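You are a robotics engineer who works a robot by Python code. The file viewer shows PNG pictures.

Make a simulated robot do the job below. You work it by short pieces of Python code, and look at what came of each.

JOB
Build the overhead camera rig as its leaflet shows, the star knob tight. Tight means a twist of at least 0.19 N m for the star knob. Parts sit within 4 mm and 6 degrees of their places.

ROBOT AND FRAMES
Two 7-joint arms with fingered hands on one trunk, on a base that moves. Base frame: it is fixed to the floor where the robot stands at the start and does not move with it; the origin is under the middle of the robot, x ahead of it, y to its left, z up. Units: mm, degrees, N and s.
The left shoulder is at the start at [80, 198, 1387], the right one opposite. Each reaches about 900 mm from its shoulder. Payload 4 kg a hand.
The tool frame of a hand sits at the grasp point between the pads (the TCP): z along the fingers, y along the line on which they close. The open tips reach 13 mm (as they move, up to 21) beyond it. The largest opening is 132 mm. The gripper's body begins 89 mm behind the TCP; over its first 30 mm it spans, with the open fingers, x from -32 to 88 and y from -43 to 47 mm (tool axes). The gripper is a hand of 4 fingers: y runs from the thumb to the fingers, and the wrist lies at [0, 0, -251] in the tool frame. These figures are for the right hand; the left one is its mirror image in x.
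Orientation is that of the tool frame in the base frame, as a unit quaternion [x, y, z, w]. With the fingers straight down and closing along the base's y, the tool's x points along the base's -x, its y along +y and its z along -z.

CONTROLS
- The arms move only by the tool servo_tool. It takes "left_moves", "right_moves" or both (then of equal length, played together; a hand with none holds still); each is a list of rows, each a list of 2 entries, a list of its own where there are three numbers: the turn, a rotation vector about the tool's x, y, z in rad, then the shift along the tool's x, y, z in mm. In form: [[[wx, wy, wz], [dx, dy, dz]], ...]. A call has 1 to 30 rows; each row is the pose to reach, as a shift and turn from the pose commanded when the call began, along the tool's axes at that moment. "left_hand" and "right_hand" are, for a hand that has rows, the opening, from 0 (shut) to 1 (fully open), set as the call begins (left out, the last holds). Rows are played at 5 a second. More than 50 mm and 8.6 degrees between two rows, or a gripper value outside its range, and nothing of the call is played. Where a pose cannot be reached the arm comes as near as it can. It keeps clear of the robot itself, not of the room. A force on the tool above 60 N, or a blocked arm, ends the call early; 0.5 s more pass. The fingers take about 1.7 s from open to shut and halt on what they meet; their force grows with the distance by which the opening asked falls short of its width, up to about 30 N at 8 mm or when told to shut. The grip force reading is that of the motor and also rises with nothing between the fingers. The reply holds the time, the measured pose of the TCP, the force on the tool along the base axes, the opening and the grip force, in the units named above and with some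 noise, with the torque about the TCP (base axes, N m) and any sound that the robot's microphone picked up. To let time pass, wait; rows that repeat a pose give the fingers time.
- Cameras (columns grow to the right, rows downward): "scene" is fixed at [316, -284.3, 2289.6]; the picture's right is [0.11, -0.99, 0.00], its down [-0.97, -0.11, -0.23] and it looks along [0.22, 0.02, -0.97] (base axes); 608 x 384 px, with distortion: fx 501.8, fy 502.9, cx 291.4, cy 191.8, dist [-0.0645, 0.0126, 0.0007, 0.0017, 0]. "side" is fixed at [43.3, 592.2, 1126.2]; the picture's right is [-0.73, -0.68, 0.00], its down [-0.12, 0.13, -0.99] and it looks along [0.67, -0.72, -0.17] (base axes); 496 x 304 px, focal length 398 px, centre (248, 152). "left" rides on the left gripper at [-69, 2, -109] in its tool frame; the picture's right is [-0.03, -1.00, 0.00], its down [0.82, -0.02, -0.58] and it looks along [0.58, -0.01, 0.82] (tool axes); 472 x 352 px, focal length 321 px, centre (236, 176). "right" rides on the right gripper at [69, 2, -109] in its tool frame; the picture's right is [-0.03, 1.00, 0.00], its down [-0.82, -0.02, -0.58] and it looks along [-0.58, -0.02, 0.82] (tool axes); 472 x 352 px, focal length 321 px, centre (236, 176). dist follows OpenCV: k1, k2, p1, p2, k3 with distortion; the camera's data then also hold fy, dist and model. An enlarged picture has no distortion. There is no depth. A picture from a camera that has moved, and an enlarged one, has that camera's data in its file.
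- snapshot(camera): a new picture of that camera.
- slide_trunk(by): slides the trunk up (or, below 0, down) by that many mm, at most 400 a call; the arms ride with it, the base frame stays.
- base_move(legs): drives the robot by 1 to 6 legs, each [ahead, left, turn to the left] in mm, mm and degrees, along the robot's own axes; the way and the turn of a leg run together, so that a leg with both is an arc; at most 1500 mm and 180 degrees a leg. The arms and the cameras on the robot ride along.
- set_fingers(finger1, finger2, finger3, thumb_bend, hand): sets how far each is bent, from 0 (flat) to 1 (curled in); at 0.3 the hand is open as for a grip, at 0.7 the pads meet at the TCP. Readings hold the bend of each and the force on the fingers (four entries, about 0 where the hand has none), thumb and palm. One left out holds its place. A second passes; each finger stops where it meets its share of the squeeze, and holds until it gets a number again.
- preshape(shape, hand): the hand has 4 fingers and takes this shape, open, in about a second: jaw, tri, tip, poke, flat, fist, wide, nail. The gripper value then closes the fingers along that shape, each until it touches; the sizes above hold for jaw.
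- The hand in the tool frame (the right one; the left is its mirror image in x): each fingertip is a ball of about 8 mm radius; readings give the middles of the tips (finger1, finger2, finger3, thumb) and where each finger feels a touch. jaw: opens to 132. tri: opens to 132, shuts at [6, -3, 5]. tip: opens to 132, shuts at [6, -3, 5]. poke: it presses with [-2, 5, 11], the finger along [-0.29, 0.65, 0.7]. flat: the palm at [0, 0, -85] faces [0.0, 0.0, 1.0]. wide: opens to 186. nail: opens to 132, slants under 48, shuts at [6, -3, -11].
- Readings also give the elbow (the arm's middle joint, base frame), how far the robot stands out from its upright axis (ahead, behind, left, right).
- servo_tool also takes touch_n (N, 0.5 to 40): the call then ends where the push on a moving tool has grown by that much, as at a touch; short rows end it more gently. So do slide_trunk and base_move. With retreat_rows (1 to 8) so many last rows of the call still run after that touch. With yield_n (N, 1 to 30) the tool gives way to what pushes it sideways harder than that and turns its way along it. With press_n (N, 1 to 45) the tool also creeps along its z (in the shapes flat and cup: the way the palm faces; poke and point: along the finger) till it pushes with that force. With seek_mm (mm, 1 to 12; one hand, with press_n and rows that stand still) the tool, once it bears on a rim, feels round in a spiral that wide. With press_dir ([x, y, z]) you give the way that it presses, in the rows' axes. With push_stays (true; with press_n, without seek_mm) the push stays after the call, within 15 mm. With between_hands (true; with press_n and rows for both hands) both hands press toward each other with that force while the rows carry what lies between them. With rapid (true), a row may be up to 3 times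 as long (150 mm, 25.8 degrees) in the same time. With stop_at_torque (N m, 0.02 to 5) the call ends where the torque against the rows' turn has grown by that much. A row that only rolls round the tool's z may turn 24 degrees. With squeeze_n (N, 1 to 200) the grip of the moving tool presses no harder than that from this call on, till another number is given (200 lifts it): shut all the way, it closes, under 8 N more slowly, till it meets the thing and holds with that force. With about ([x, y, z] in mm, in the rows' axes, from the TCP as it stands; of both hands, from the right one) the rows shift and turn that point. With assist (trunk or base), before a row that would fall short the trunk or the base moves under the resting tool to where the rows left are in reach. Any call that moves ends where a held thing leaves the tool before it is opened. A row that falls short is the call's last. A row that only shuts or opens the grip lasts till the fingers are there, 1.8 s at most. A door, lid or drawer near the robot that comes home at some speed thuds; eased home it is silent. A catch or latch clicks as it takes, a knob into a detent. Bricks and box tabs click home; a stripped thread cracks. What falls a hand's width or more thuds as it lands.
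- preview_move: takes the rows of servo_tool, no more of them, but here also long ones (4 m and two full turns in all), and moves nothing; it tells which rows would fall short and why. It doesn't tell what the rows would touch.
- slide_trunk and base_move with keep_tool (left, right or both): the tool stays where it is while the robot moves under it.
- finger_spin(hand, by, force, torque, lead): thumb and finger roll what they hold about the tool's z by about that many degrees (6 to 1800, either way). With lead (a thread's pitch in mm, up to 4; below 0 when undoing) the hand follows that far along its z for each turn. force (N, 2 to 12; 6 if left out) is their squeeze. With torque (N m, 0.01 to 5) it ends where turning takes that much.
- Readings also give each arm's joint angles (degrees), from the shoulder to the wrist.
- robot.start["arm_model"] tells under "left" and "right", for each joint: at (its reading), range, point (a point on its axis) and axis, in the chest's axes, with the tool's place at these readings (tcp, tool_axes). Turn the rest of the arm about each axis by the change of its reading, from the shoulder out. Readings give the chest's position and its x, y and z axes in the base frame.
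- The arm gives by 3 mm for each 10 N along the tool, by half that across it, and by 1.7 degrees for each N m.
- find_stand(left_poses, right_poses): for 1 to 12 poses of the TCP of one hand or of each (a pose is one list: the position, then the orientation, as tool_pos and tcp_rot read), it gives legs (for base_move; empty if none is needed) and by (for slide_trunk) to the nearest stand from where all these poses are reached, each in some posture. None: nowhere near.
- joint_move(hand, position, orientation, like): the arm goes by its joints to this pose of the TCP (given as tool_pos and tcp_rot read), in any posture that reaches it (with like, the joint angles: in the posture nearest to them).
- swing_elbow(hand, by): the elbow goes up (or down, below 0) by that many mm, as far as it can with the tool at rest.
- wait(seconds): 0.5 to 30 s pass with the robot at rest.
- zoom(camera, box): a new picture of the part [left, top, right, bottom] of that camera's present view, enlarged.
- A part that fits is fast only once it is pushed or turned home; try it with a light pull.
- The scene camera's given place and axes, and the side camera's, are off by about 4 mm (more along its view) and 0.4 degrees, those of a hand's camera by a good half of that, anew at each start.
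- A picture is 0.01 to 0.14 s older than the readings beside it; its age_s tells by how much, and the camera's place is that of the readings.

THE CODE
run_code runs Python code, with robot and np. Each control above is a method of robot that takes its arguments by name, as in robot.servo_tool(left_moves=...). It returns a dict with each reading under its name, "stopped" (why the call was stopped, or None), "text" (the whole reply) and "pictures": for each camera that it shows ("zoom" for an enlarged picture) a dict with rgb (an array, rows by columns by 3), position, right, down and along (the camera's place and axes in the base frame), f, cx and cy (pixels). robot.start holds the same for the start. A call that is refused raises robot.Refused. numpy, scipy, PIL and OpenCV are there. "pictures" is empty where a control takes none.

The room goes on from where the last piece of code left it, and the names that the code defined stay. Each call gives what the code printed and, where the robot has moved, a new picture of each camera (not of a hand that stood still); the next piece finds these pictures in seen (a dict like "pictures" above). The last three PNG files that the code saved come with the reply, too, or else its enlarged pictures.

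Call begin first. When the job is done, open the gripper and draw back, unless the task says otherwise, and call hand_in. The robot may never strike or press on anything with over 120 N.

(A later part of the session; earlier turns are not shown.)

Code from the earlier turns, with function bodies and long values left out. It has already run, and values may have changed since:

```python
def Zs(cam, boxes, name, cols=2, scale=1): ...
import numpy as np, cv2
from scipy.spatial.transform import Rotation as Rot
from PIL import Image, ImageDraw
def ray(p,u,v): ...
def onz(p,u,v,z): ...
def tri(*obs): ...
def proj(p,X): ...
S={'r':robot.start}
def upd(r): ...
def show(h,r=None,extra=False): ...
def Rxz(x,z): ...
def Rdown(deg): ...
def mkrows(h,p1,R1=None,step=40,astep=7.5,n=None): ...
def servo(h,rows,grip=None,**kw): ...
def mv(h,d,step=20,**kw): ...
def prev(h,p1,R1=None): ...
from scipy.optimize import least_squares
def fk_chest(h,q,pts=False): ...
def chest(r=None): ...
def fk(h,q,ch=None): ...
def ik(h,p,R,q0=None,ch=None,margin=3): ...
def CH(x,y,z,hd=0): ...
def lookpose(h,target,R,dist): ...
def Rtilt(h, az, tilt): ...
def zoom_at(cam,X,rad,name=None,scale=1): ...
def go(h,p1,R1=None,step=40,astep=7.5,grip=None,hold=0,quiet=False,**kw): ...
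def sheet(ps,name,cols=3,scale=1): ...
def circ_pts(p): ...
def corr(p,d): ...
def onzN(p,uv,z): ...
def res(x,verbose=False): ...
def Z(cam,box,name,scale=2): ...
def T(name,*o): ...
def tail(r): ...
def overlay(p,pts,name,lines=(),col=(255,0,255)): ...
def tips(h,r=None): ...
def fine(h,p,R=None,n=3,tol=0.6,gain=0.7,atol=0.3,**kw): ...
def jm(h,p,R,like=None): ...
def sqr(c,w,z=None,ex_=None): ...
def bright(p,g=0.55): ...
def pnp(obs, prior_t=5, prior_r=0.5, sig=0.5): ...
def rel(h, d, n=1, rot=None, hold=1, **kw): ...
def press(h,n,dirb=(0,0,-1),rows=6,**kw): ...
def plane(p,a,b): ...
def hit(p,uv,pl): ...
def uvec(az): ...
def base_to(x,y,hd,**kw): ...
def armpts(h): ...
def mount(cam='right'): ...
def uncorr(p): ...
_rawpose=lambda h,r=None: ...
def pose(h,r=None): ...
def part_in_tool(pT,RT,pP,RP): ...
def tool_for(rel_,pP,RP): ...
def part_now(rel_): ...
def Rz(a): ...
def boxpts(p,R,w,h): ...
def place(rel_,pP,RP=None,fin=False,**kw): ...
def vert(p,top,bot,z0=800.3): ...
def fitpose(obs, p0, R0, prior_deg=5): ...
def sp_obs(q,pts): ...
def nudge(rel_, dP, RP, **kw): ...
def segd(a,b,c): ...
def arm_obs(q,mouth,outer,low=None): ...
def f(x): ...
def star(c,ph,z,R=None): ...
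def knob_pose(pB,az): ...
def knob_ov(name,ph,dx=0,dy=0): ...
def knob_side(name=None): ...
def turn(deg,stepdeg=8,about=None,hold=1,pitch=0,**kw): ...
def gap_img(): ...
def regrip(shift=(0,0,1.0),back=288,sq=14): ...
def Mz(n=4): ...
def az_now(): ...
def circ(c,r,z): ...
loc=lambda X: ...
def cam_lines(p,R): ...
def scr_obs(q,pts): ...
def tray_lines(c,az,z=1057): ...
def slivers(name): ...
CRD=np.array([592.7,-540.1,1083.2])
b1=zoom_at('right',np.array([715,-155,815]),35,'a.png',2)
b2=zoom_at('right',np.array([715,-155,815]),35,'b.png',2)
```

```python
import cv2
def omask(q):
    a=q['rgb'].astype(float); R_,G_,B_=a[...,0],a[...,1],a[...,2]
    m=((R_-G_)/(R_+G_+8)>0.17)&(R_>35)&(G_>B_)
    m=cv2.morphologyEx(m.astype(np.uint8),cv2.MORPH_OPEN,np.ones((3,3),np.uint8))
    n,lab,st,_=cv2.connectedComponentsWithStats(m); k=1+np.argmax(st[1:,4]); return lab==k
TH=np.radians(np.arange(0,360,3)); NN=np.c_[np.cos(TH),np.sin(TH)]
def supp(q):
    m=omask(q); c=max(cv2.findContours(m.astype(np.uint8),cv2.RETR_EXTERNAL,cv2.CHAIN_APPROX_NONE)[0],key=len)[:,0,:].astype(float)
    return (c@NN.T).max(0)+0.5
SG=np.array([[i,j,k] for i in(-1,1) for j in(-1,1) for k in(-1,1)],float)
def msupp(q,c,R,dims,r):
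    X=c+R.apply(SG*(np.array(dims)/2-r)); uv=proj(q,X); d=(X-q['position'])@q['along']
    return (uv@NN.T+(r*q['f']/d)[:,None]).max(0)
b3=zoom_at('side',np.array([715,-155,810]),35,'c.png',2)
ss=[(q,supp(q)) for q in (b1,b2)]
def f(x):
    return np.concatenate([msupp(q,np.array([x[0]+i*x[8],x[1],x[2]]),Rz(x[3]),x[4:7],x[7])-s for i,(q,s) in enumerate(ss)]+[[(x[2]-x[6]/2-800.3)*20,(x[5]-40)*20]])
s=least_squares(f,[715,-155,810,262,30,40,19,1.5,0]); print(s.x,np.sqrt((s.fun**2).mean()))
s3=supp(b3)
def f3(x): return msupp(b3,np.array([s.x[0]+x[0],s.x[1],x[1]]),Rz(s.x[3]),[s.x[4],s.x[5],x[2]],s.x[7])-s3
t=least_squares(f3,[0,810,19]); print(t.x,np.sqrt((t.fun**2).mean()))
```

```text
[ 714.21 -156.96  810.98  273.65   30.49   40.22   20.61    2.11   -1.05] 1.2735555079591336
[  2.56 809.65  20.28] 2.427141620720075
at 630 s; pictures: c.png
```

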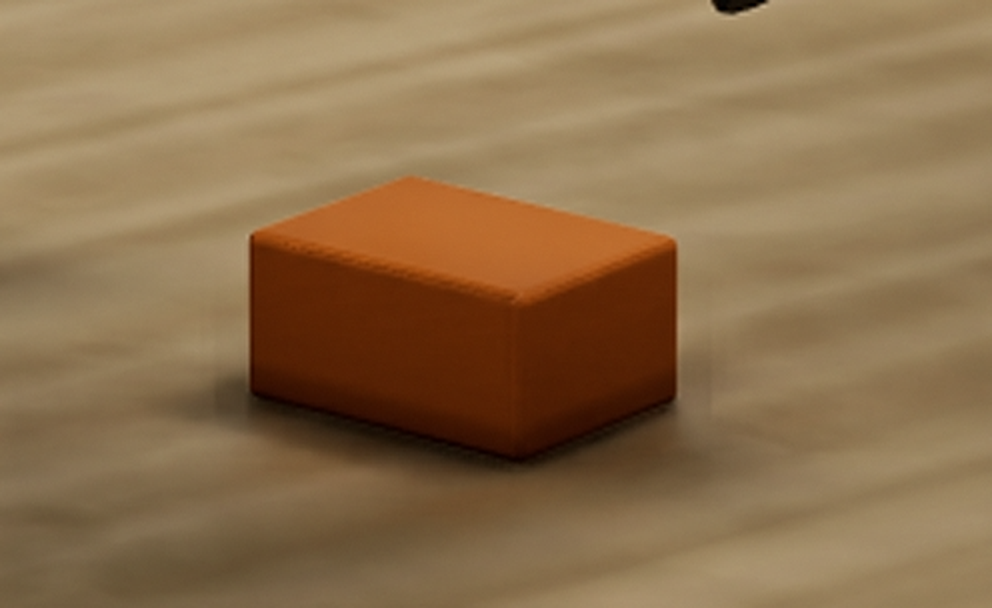

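```python
BP=np.array([713.7,-157,810.3]); RB=Rz(273.65); BD=[30.2,40.1,20.2]
pg=BP-18.5*RB.apply([1,0,0]); pg[2]=818.8
go('right',pg+[0,0,35],Rdown(273.65),step=20,grip=0.46,hold=2)
fine('right',pg+[0,0,35],Rdown(273.65))
r=go('right',pg,Rdown(273.65),step=5,hold=2,touch_n=4)
print(tips('right'))
q=zoom_at('right',BP,40,'a.png',2)
q2=zoom_at('side',BP+[0,10,10],50,'b.png',2)
s_=supp(q)
t=least_squares(lambda x:msupp(q,np.array([x[0],x[1],x[2]]),Rz(x[3]),BD,2.0)-s_,[714,-157,810,273.6]); print(t.x,np.sqrt((t.fun**2).mean()))
print(part_in_tool(*pose('right'),t.x[:3],Rz(t.x[3]))[0])
```

```text
t=631.7 right pos [ 713.75 -138.28  853.68] x [0.064, -0.998, 0.0] z [0.003, 0.0, -1.0] F [0.1, -0.8, -0.8] M [0.0, 0.04, 0.0] w 60.1 g 0.0 stop None
t=633.8 right pos [ 712.93 -139.83  853.69] x [0.064, -0.998, 0.003] z [-0.008, -0.003, -1.0] F [0.3, -0.7, -0.3] M [0.01, 0.01, 0.01] w 60.8 g 0.0 stop None
   err [ 0.41 -1.29 -0.11] [-0.18  0.48 -0.  ]
t=635.8 right pos [ 713.27 -138.33  819.07] x [0.064, -0.998, -0.007] z [-0.002, 0.007, -1.0] F [-0.3, 0.1, 0.0] M [-0.01, 0.0, 0.01] w 60.8 g 0.0 stop None
[[ 675.92 -159.31  813.58]
 [ 674.27 -122.34  814.25]
 [ 750.22 -117.7   814.55]
 [ 752.69 -154.72  814.39]]
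[ 715.14 -157.82  812.26  273.78] 0.5596531938733805
[19.62 -0.63  6.67]
at 636 s; pictures: scene, right, side, a.png, b.png
```

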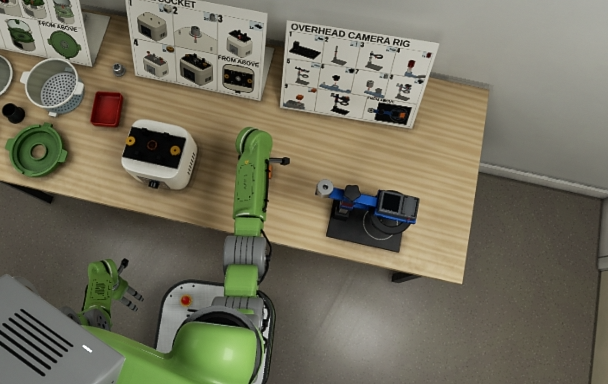

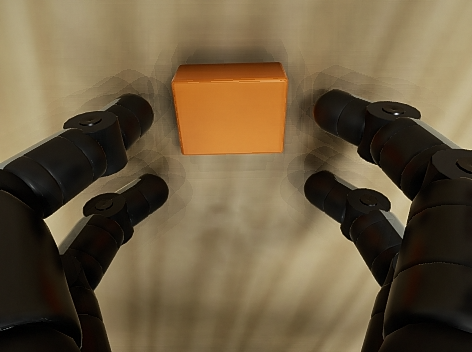

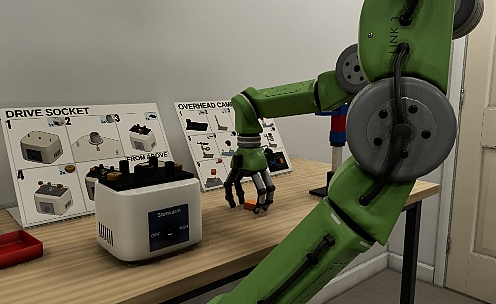

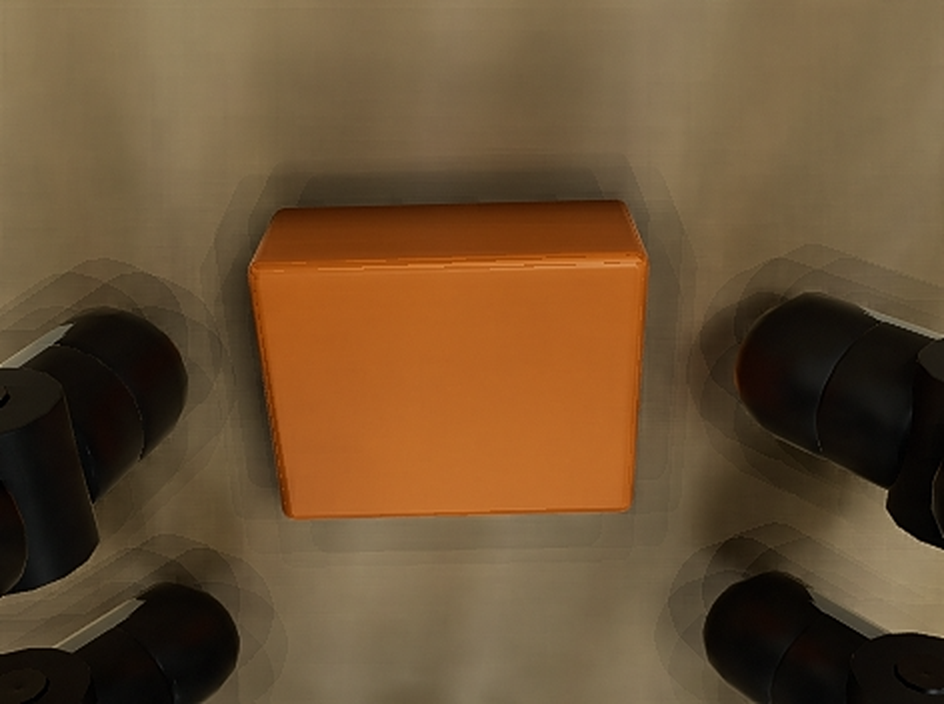

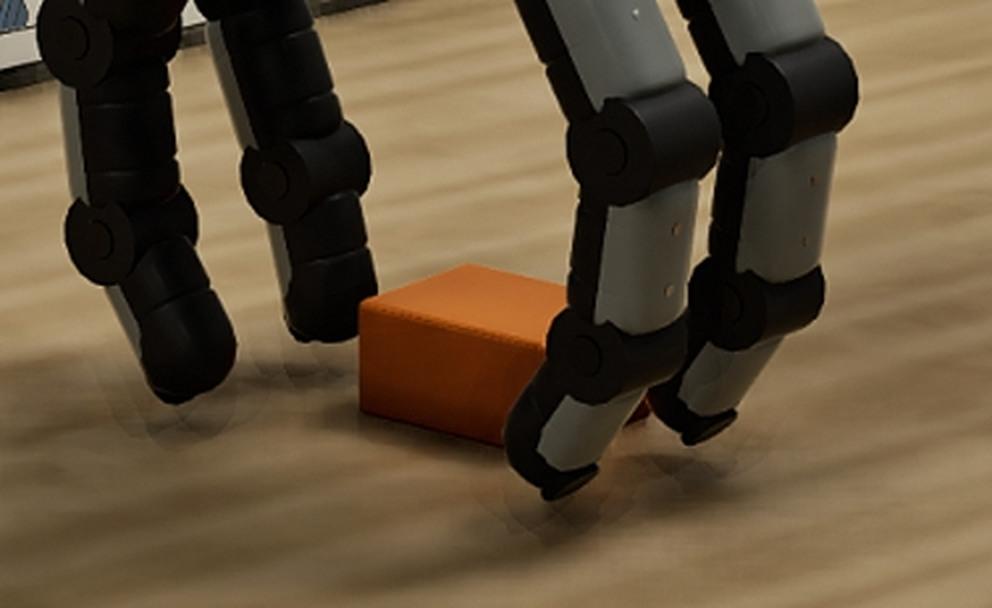

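```python
rel('right',[1.0,-0.3,0.8],n=1,hold=2)
r=servo('right',[[[0,0,0],[0,0,0]]]*12,0.0,squeeze_n=12); show('right',extra=True)
q=zoom_at('right',BP,40,'a.png',2)
q2=zoom_at('side',BP+[0,10,10],50,'b.png',2)
```

```text
t=636.5 right pos [ 713.07 -137.63  819.87] x [0.064, -0.998, -0.007] z [-0.002, 0.007, -1.0] F [-0.4, 0.6, 0.6] M [0.02, -0.01, 0.01] w 60.8 g 0.1 stop None
t=639.9 right pos [ 712.97 -137.73  819.87] x [0.065, -0.998, -0.007] z [-0.002, 0.007, -1.0] F [-0.5, 0.1, 0.1] M [0.01, 0.01, 0.0] w 23.3 g 11.9 stop None
  joints [-4.9, 13.2, 29.2, 38.7, 150.8, 97.2, -28.6] elbow [416.8, -164.1, 1153.6] tips [[18.6, 25.3, 4.3], [-17.6, 6.0, 4.0], [-18.1, -5.0, 3.8], [18.4, -25.1, 5.8]] ff [10.8, 0.0, 0.0, 0.1, 10.9, 0.0] base [162.2, 16.2, -0.3] chest [163.5, 20.3, 1416.5]
at 640 s; pictures: scene, right, side, a.png, b.png
```

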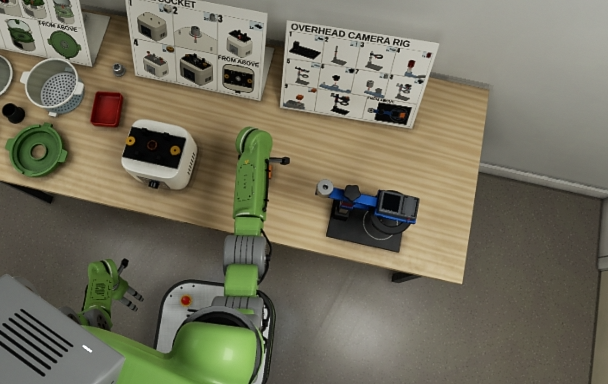

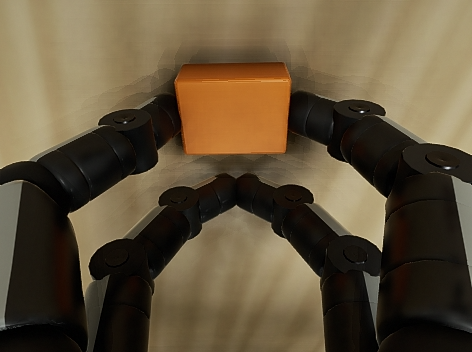

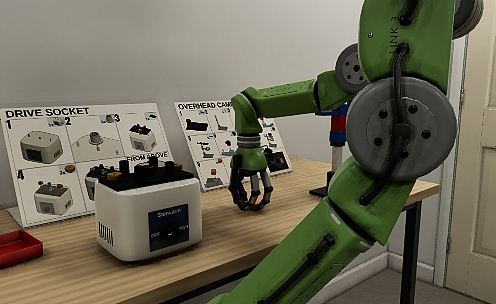

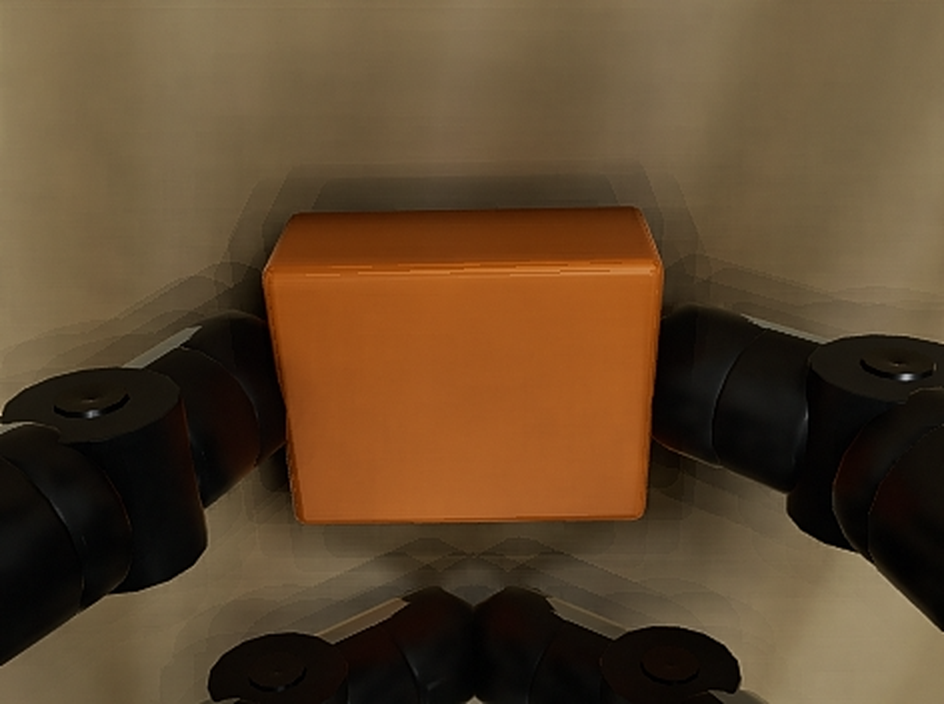

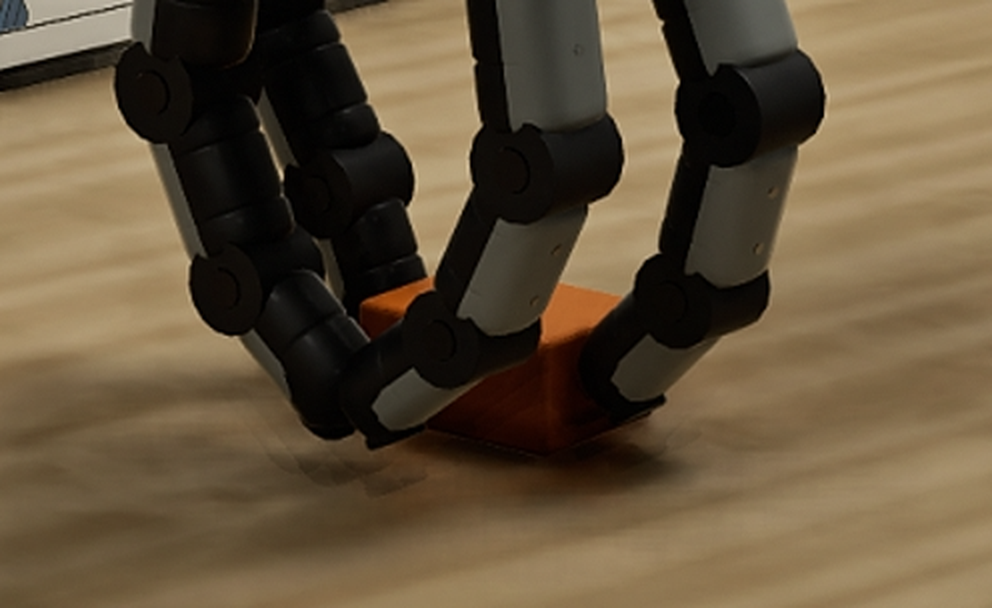

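```python
def batfit(name=None,guess=None):
    p,R=pose('right'); c0=p+R.apply([19,0,8]); R0=R*Rot.from_euler('x',180,degrees=True)
    q=zoom_at('right',c0,32,None,2); s_=supp(q)
    t=least_squares(lambda x:np.r_[msupp(q,c0+x[:3],R0*Rot.from_rotvec(x[3:]),BD,2.0)-s_,x[3:]/np.radians(3)],np.zeros(6),x_scale=[1,1,1,.02,.02,.02],loss='soft_l1')
    c=c0+t.x[:3]; Rb=R0*Rot.from_rotvec(t.x[3:]); rel_=part_in_tool(p,R,c,Rb)
    print('bat',c,Rb.as_euler('ZYX',degrees=True),'rel',rel_[0],np.degrees(t.x[3:]),'rms',np.sqrt((t.fun**2).mean()).round(2))
    if name: Image.fromarray(q['rgb'].astype(np.uint8)).save(name)
    return rel_
B0=batfit()
rel('right',[0,0,40],n=5,hold=2)
BAT=batfit('a.png')
q2=zoom_at('side',BP+[0,10,45],50,'b.png',2)
```

```text
bat [ 713.68 -157.74  813.51] [-86.46   0.71  -1.09] rel [20.06  0.59  6.22] [-1.02  0.31 -0.18] rms 0.47
t=641.6 right pos [ 713.42 -138.08  859.07] x [0.064, -0.998, -0.006] z [-0.003, 0.006, -1.0] F [0.0, 0.1, -1.0] M [0.02, -0.03, 0.0] w 23.2 g 12.4 stop None
bat [ 714.36 -157.36  851.83] [-86.44  -0.91  -0.76] rel [19.34  0.26  7.13] [-0.61 -1.24 -0.1 ] rms 0.56
at 642 s; pictures: scene, right, side, a.png, b.png
```

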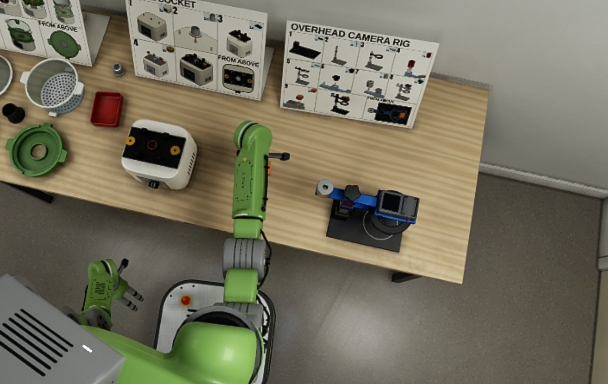

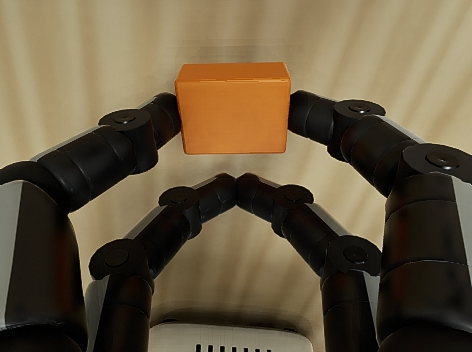

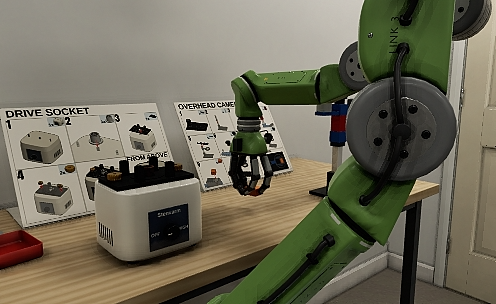

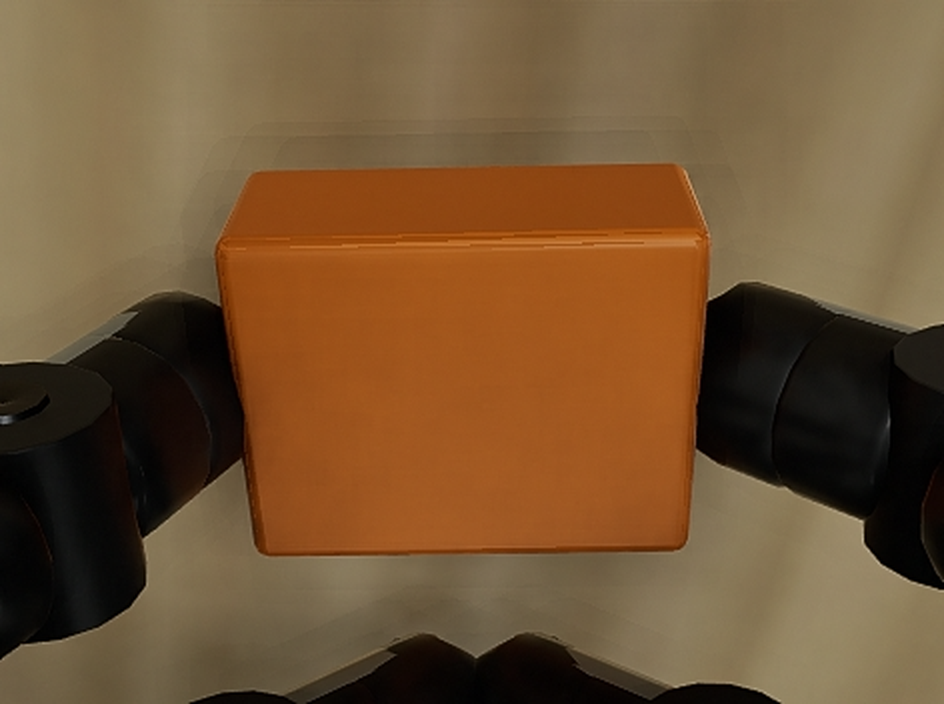

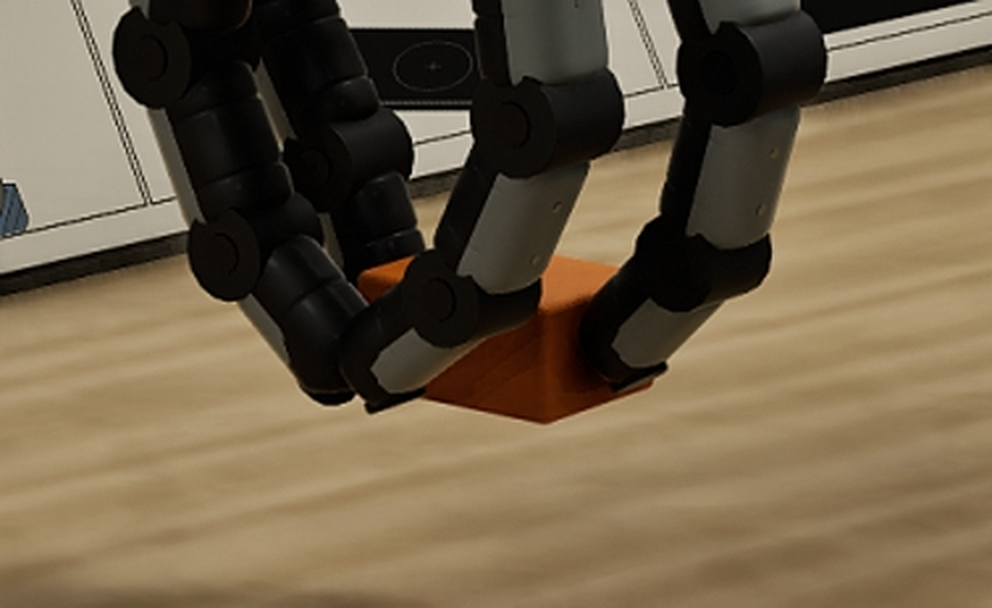

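```python
go('right',[715,-150,1000],Rdown(268),step=25)
go('right',[716,-165,1180],Rdown(263.5),step=25)
show('right',extra=True)
base_to(35,10,0); show('right')
base_to(35,-370,0); show('right',extra=True)
BAT=batfit('a.png')
```

```text
t=643.3 right pos [ 713.89 -150.57 1000.7 ] x [-0.034, -0.999, -0.003] z [0.009, 0.003, -1.0] F [0.0, 0.0, -1.3] M [0.02, 0.0, -0.02] w 23.2 g 12.3 stop None
t=645.3 right pos [ 716.49 -162.64 1180.47] x [-0.113, -0.994, 0.007] z [-0.005, -0.007, -1.0] F [0.2, -0.3, -0.5] M [0.0, 0.03, 0.01] w 23.2 g 12.0 stop None
t=645.3 right pos [ 716.49 -162.64 1180.47] x [-0.113, -0.994, 0.007] z [-0.005, -0.007, -1.0] F [0.2, -0.3, -0.5] M [0.0, 0.03, 0.01] w 23.2 g 12.0 stop None
  joints [-2.2, 11.0, 91.8, 14.3, 108.6, 160.5, -62.8] elbow [428.6, -170.9, 1324.0] tips [[18.6, 25.3, 4.3], [-17.6, 6.0, 4.0], [-18.1, -5.0, 3.8], [18.4, -25.1, 5.8]] ff [10.7, 0.0, 0.0, 0.0, 10.8, 0.0] base [162.2, 16.2, -0.3] chest [164.6, 19.4, 1418.1]
base [33.6, 17.1, -0.3] None 
t=647.1 right pos [ 585.66 -169.61 1181.59] x [-0.113, -0.994, 0.006] z [-0.0, -0.006, -1.0] F [1.3, 0.9, -0.3] M [0.04, 0.03, -0.01] w 23.2 g 12.3 stop None
base [36.5, -373.1, -0.1] None 
t=649.9 right pos [ 592.98 -552.82 1180.08] x [-0.11, -0.994, 0.01] z [-0.005, -0.01, -1.0] F [-0.2, -0.9, -1.6] M [-0.05, 0.03, -0.02] w 22.3 g 11.9 stop None
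  joints [-2.2, 11.0, 91.8, 14.2, 108.6, 160.5, -62.8] elbow [303.5, -564.2, 1327.0] tips [[18.3, 26.9, 6.5], [-17.6, 6.0, 4.0], [-18.1, -5.0, 3.8], [18.4, -25.1, 5.8]] ff [10.6, 0.1, 0.0, 0.1, 10.6, 0.1] base [36.5, -373.1, -0.1] chest [38.4, -369.8, 1418.9]
bat [ 590.51 -572.17 1172.93] [-96.62  -1.73   0.96] rel [19.42  0.29  7.35] [ 1.16 -1.15 -0.29] rms 0.81
at 650 s; pictures: scene, right, left, side, a.png
```

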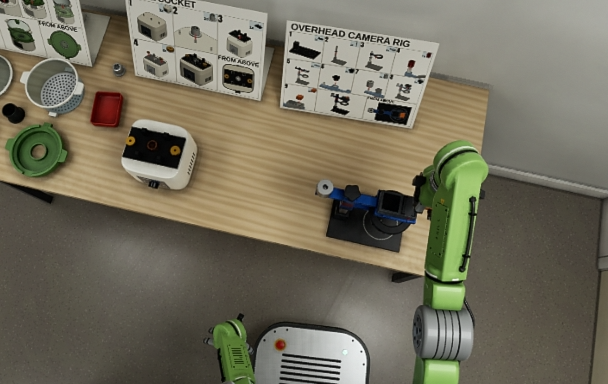

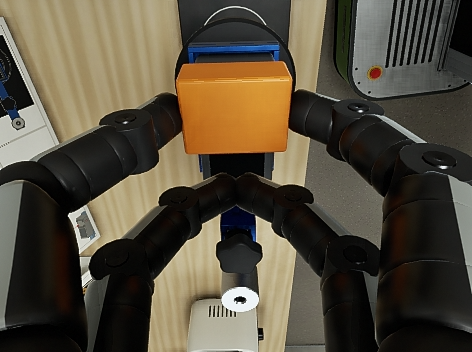

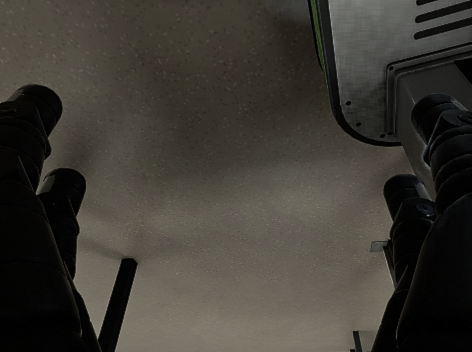

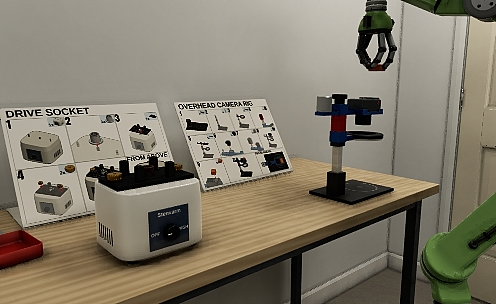

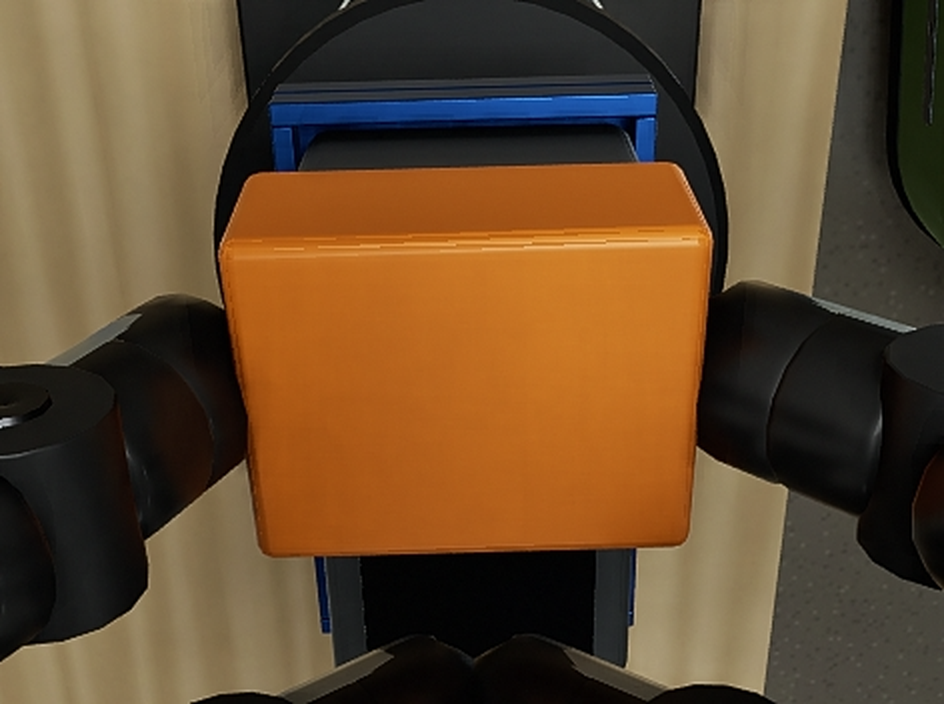

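```python
BAT=(np.array([19.3,0.3,7.6]),Rot.from_euler('x',180,degrees=True))
RC=Rz(263.55)*Rot.from_euler('y',1.8,degrees=True)
place(BAT,CRD+[0,0,45],RC,step=20,hold=1)
place(BAT,CRD+[0,0,15],RC,step=6,hold=2,touch_n=4)
def look():
    c=part_now(BAT)[0]
    q=zoom_at('right',c,34,None,2); Image.fromarray(bright(q,0.6)['rgb'].astype(np.uint8)).save('a.png')
    q2=zoom_at('side',CRD+[0,0,6],26,None,2); Image.fromarray(bright(q2,0.55)['rgb'].astype(np.uint8)).save('b.png')
    return q,q2
h1,s1=look()
```

```text
!! off 3.2 0.2
t=650.9 right pos [ 593.6  -524.02 1136.77] x [-0.11, -0.993, -0.034] z [0.002, 0.034, -0.999] F [0.3, 0.3, -0.4] M [0.01, 0.0, -0.02] w 22.6 g 11.8 stop None
   part [ 591.19 -542.9  1128.52] [-96.33   1.94  -0.11]
t=652.7 right pos [ 595.6  -519.32 1106.57] x [-0.11, -0.993, -0.034] z [0.002, 0.034, -0.999] F [0.5, -1.0, 0.1] M [0.02, -0.01, -0.02] w 22.6 g 12.1 stop None
   part [ 593.19 -538.2  1098.32] [-96.33   1.94  -0.11]
at 653 s; pictures: scene, right, side, a.png, b.png
```

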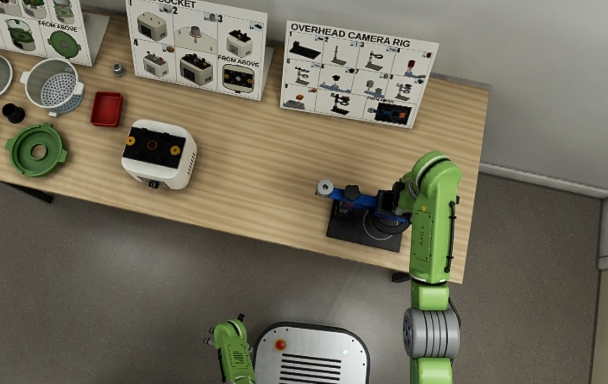

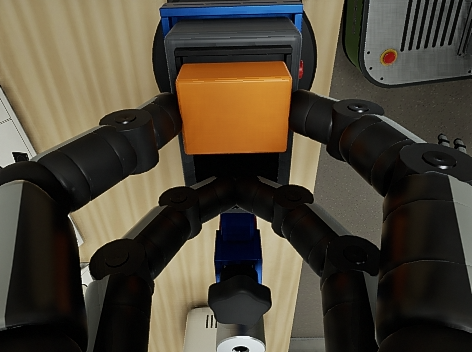

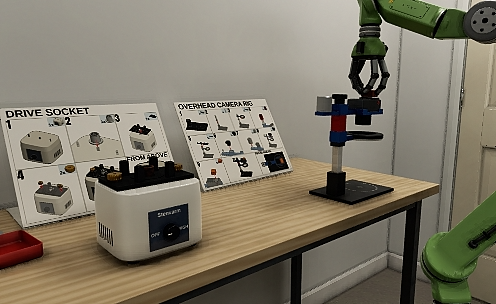

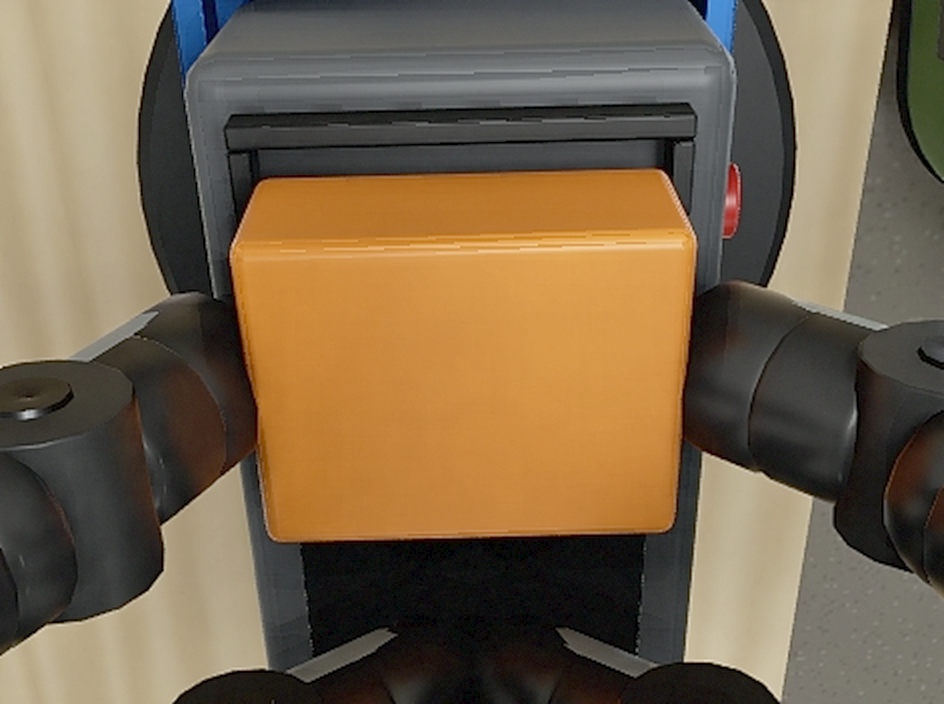

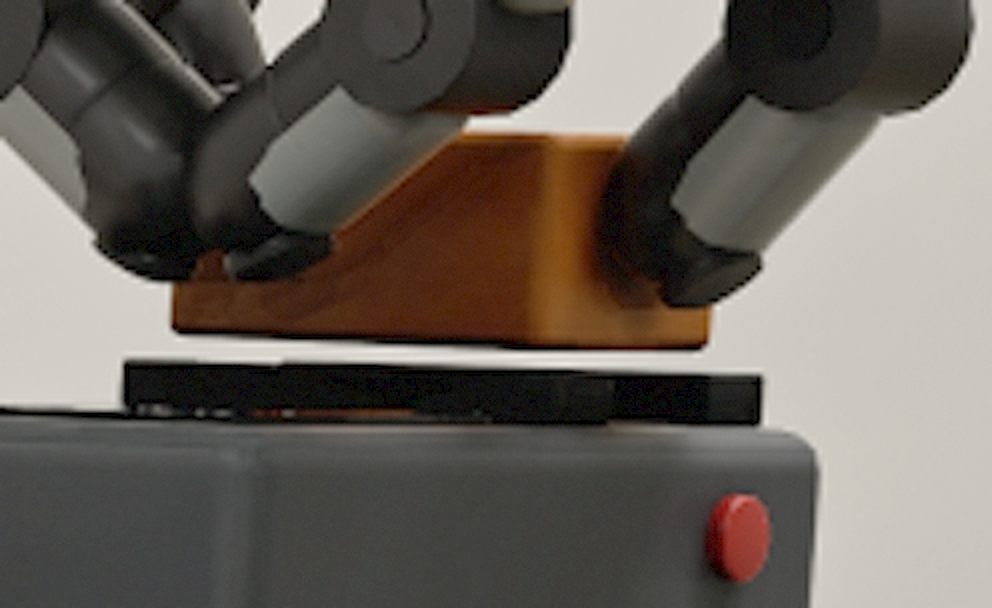

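```python
rel('right',[-0.05,-0.7,-1.2],n=2,hold=3)
h2,s2=look()
```

```text
t=653.8 right pos [ 596.9  -521.82 1104.97] x [-0.11, -0.993, -0.034] z [0.002, 0.034, -0.999] F [0.1, -0.7, -0.8] M [0.03, -0.03, 0.01] w 22.6 g 12.2 stop None
at 654 s; pictures: scene, side, a.png, b.png
```

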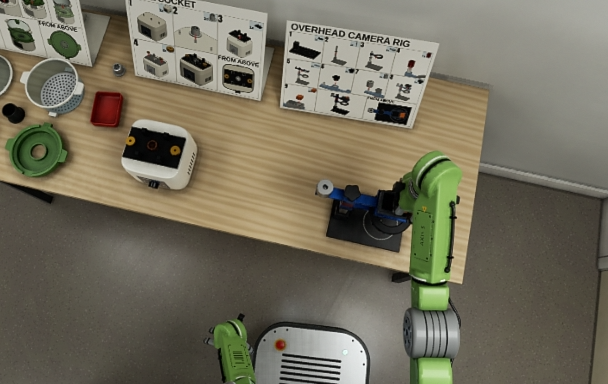

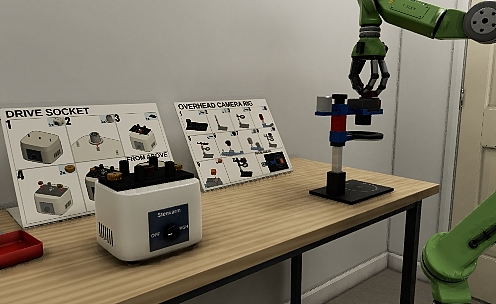

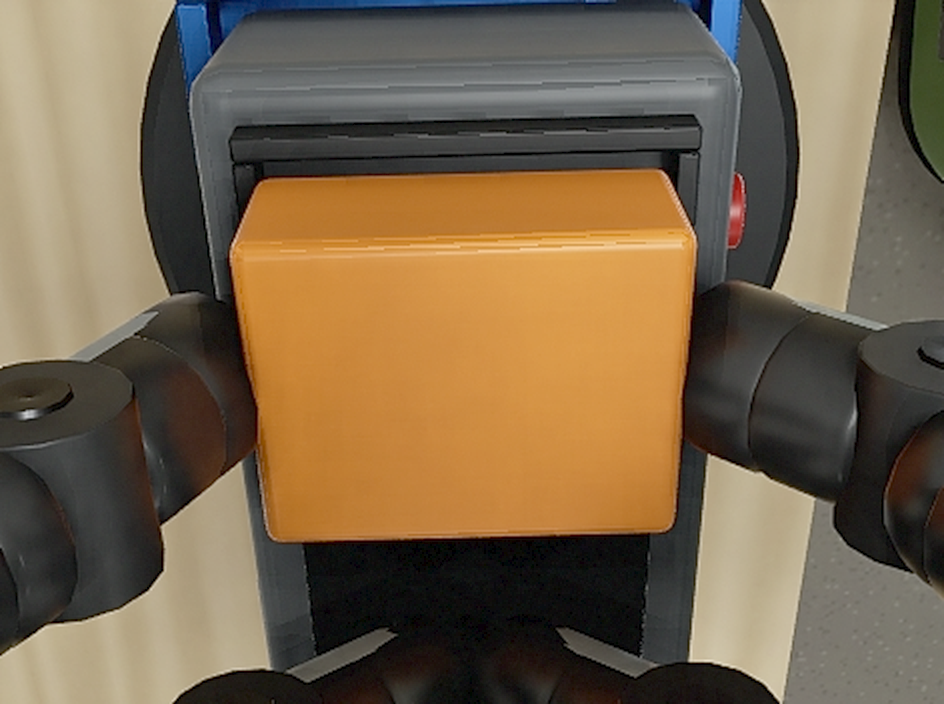

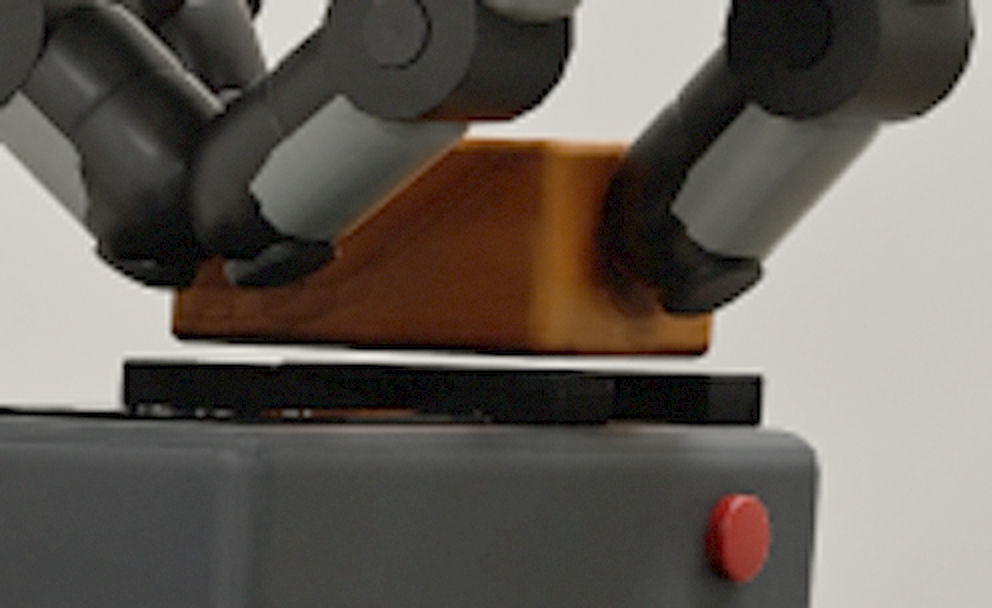

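```python
rel('right',[-0.25,0.1,-7.5],n=12,hold=2,touch_n=2.5)
r=upd(robot.wait(seconds=1)); show('right')
h3,s3=look()
```

```text
t=657.0 right pos [ 595.5  -520.62 1098.87] x [-0.11, -0.993, -0.034] z [0.002, 0.034, -0.999] F [-0.7, -1.3, 0.5] M [0.0, 0.0, 0.05] w 22.6 g 11.8 stop None
t=658.0 right pos [ 595.4  -520.62 1098.87] x [-0.11, -0.993, -0.034] z [0.002, 0.034, -0.999] F [-0.7, -0.7, 0.7] M [-0.04, -0.01, 0.03] w 22.4 g 11.8 stop None
at 658 s; pictures: scene, right, side, a.png, b.png
```

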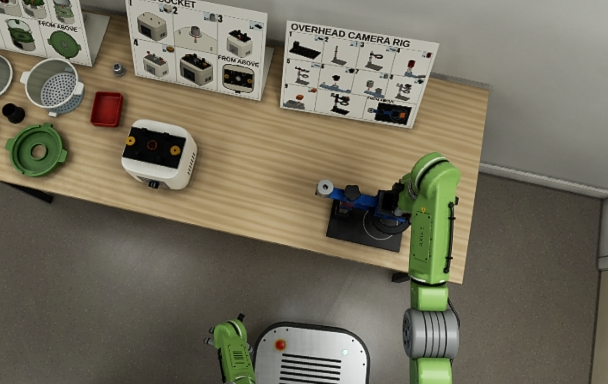

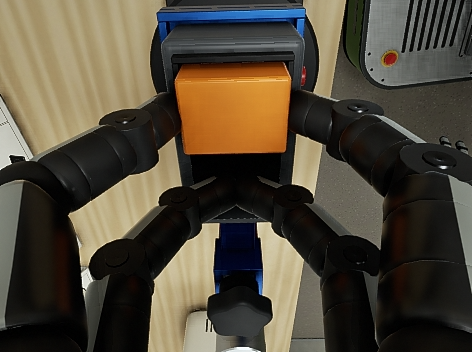

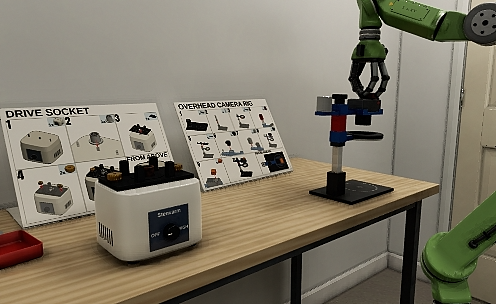

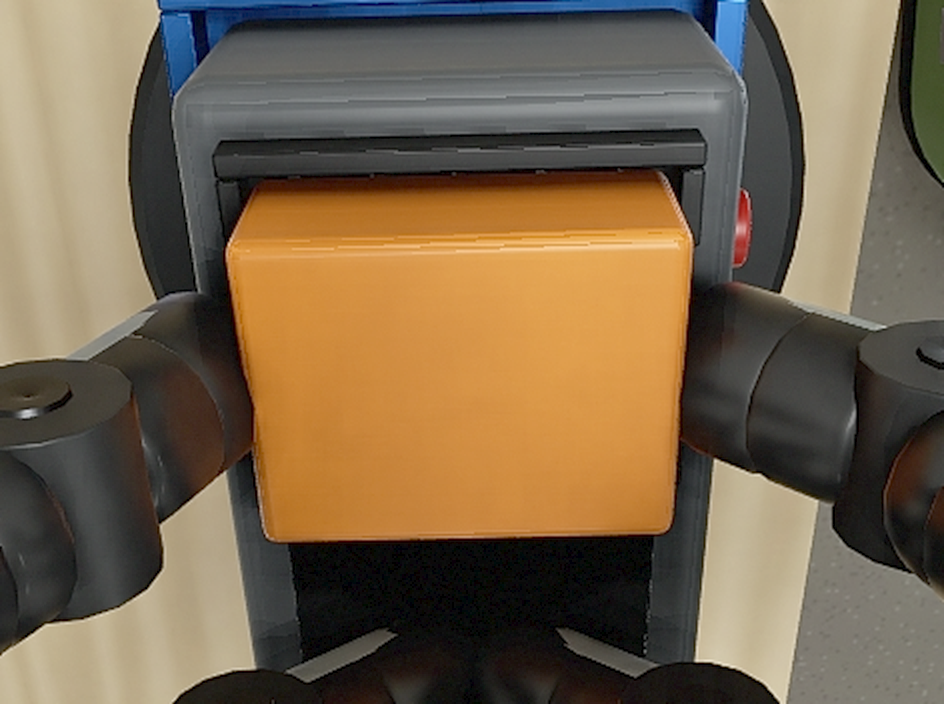

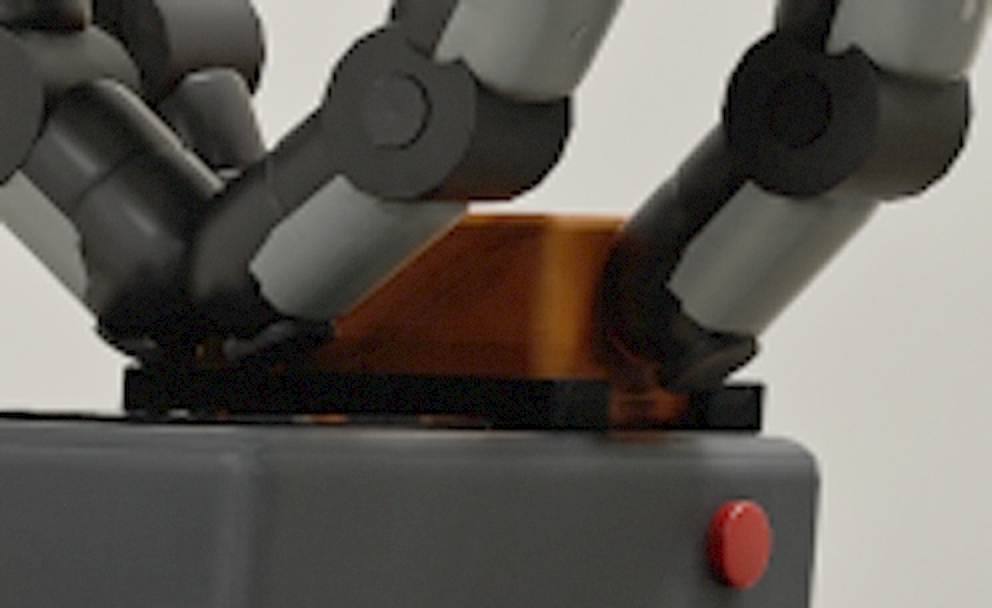

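```python
r=servo('right',[[[0,0,0],[0,0,0]]]*6,0.45,squeeze_n=200); show('right',extra=True)
r=rel('right',[0,0,60],n=8,hold=1)
q2=zoom_at('side',CRD+[0,0,6],26,None,2); Image.fromarray(bright(q2,0.55)['rgb'].astype(np.uint8)).save('b.png')
go('right',[594,-520,1165],Rtilt('right',263.4,22),hold=2)
q=zoom_at('right',CRD,45,None,2); Image.fromarray(bright(q,0.6)['rgb'].astype(np.uint8)).save('a.png')
```

```text
t=660.4 right pos [ 595.4  -520.52 1098.47] x [-0.11, -0.993, -0.034] z [0.002, 0.034, -0.999] F [0.6, -1.1, 0.6] M [0.02, 0.02, 0.0] w 59.8 g 0.0 stop None
  joints [-5.1, 4.4, 78.0, 30.1, 122.9, 146.6, -46.9] elbow [300.3, -553.4, 1267.6] tips [[17.9, 38.3, 5.0], [-17.8, 37.4, 5.0], [-18.2, -37.5, 5.4], [19.0, -37.8, 5.9]] ff [0.0, 0.1, 0.0, 0.0, 0.1, 0.1] base [36.5, -373.3, -0.1] chest [37.5, -372.9, 1420.6]
t=662.5 right pos [ 595.75 -521.27 1157.98] x [-0.11, -0.993, -0.033] z [0.003, 0.032, -0.999] F [0.4, 0.2, -0.9] M [0.0, -0.02, 0.03] w 59.8 g 0.0 stop None
t=664.0 right pos [ 593.56 -519.85 1166.26] x [-0.113, -0.921, 0.374] z [-0.041, -0.372, -0.927] F [0.5, 0.8, 0.3] M [0.01, -0.01, -0.01] w 59.8 g 0.1 stop None
at 664 s; pictures: scene, right, side, b.png, a.png
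```

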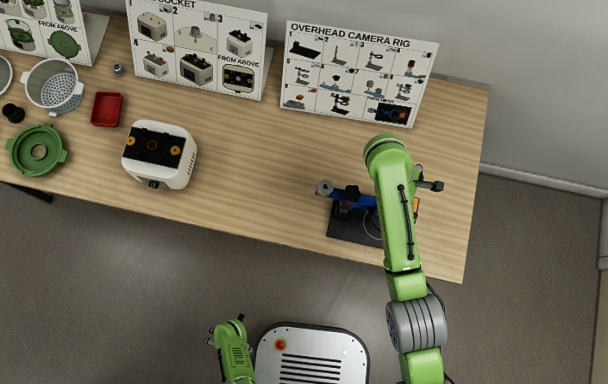

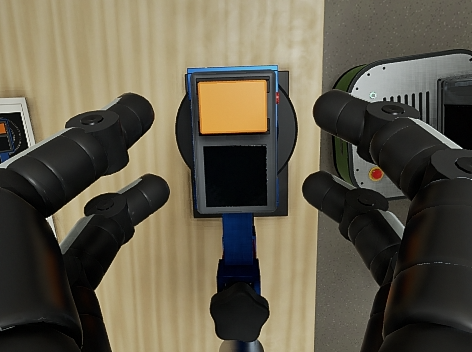

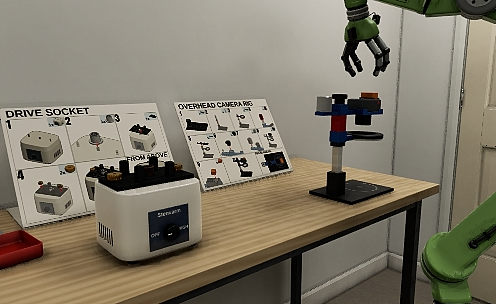

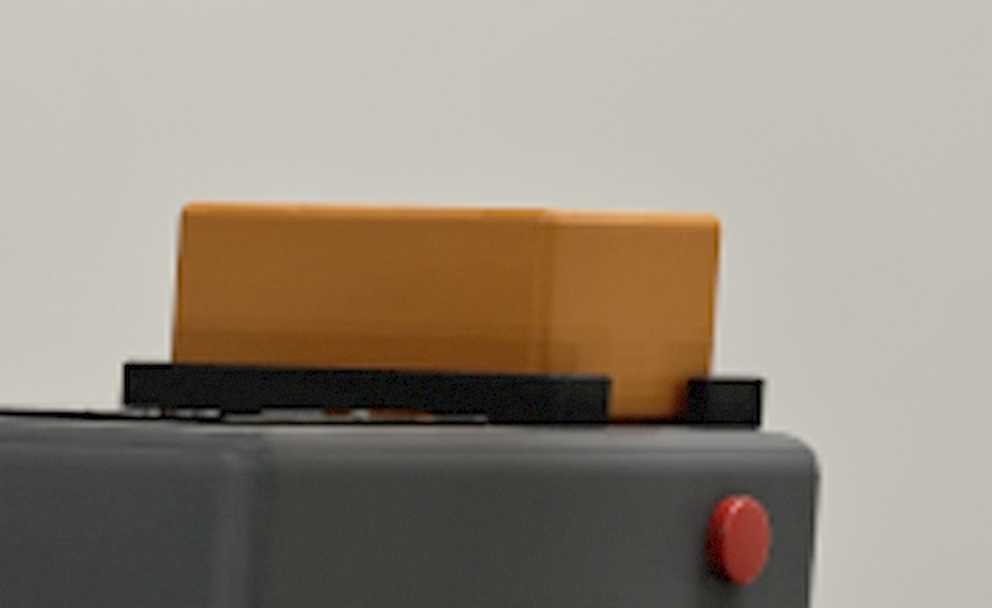

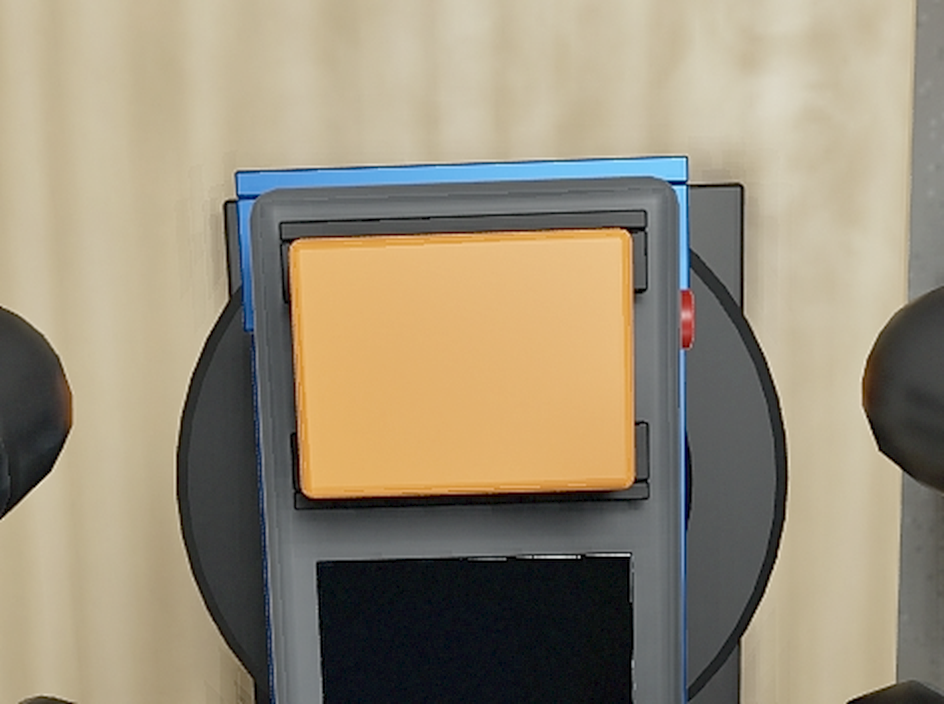

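```python
go('right',[590,-530,1200],Rdown(263.4),grip=1.0,hold=2)
base_to(-20,-370,0)
prev('right',np.array([440,-700,1150.]),Rdown(250))
```

```text
t=665.4 right pos [ 588.37 -529.69 1198.35] x [-0.116, -0.993, 0.0] z [-0.006, 0.0, -1.0] F [0.0, 0.3, 0.9] M [-0.02, 0.03, -0.02] w 132.1 g 0.0 stop None
base [-21.1, -371.0, -0.2] None 
right hand would fall short: row 1, 2, 3 (row 1: joint 3, 6 at its end (1 is at the shoulder); short by 55.0 mm and 3.0 degrees; no clear posture reaches the last pose from here; it does with the base 0.0 mm ahead and 100.0 to the left; it does with the tool turned by [-5.0, -14.0, 0.0] degrees about the base axes; with assist the robot looks for a place from which the rows are in reach)
right fingertips at the last pose, as now bent (base frame): [[371.0, -692.0, 1143.0], [383.0, -658.0, 1143.0], [522.0, -709.0, 1142.0], [509.0, -744.0, 1142.0]]
at 667 s; pictures: scene, right, left, side
```

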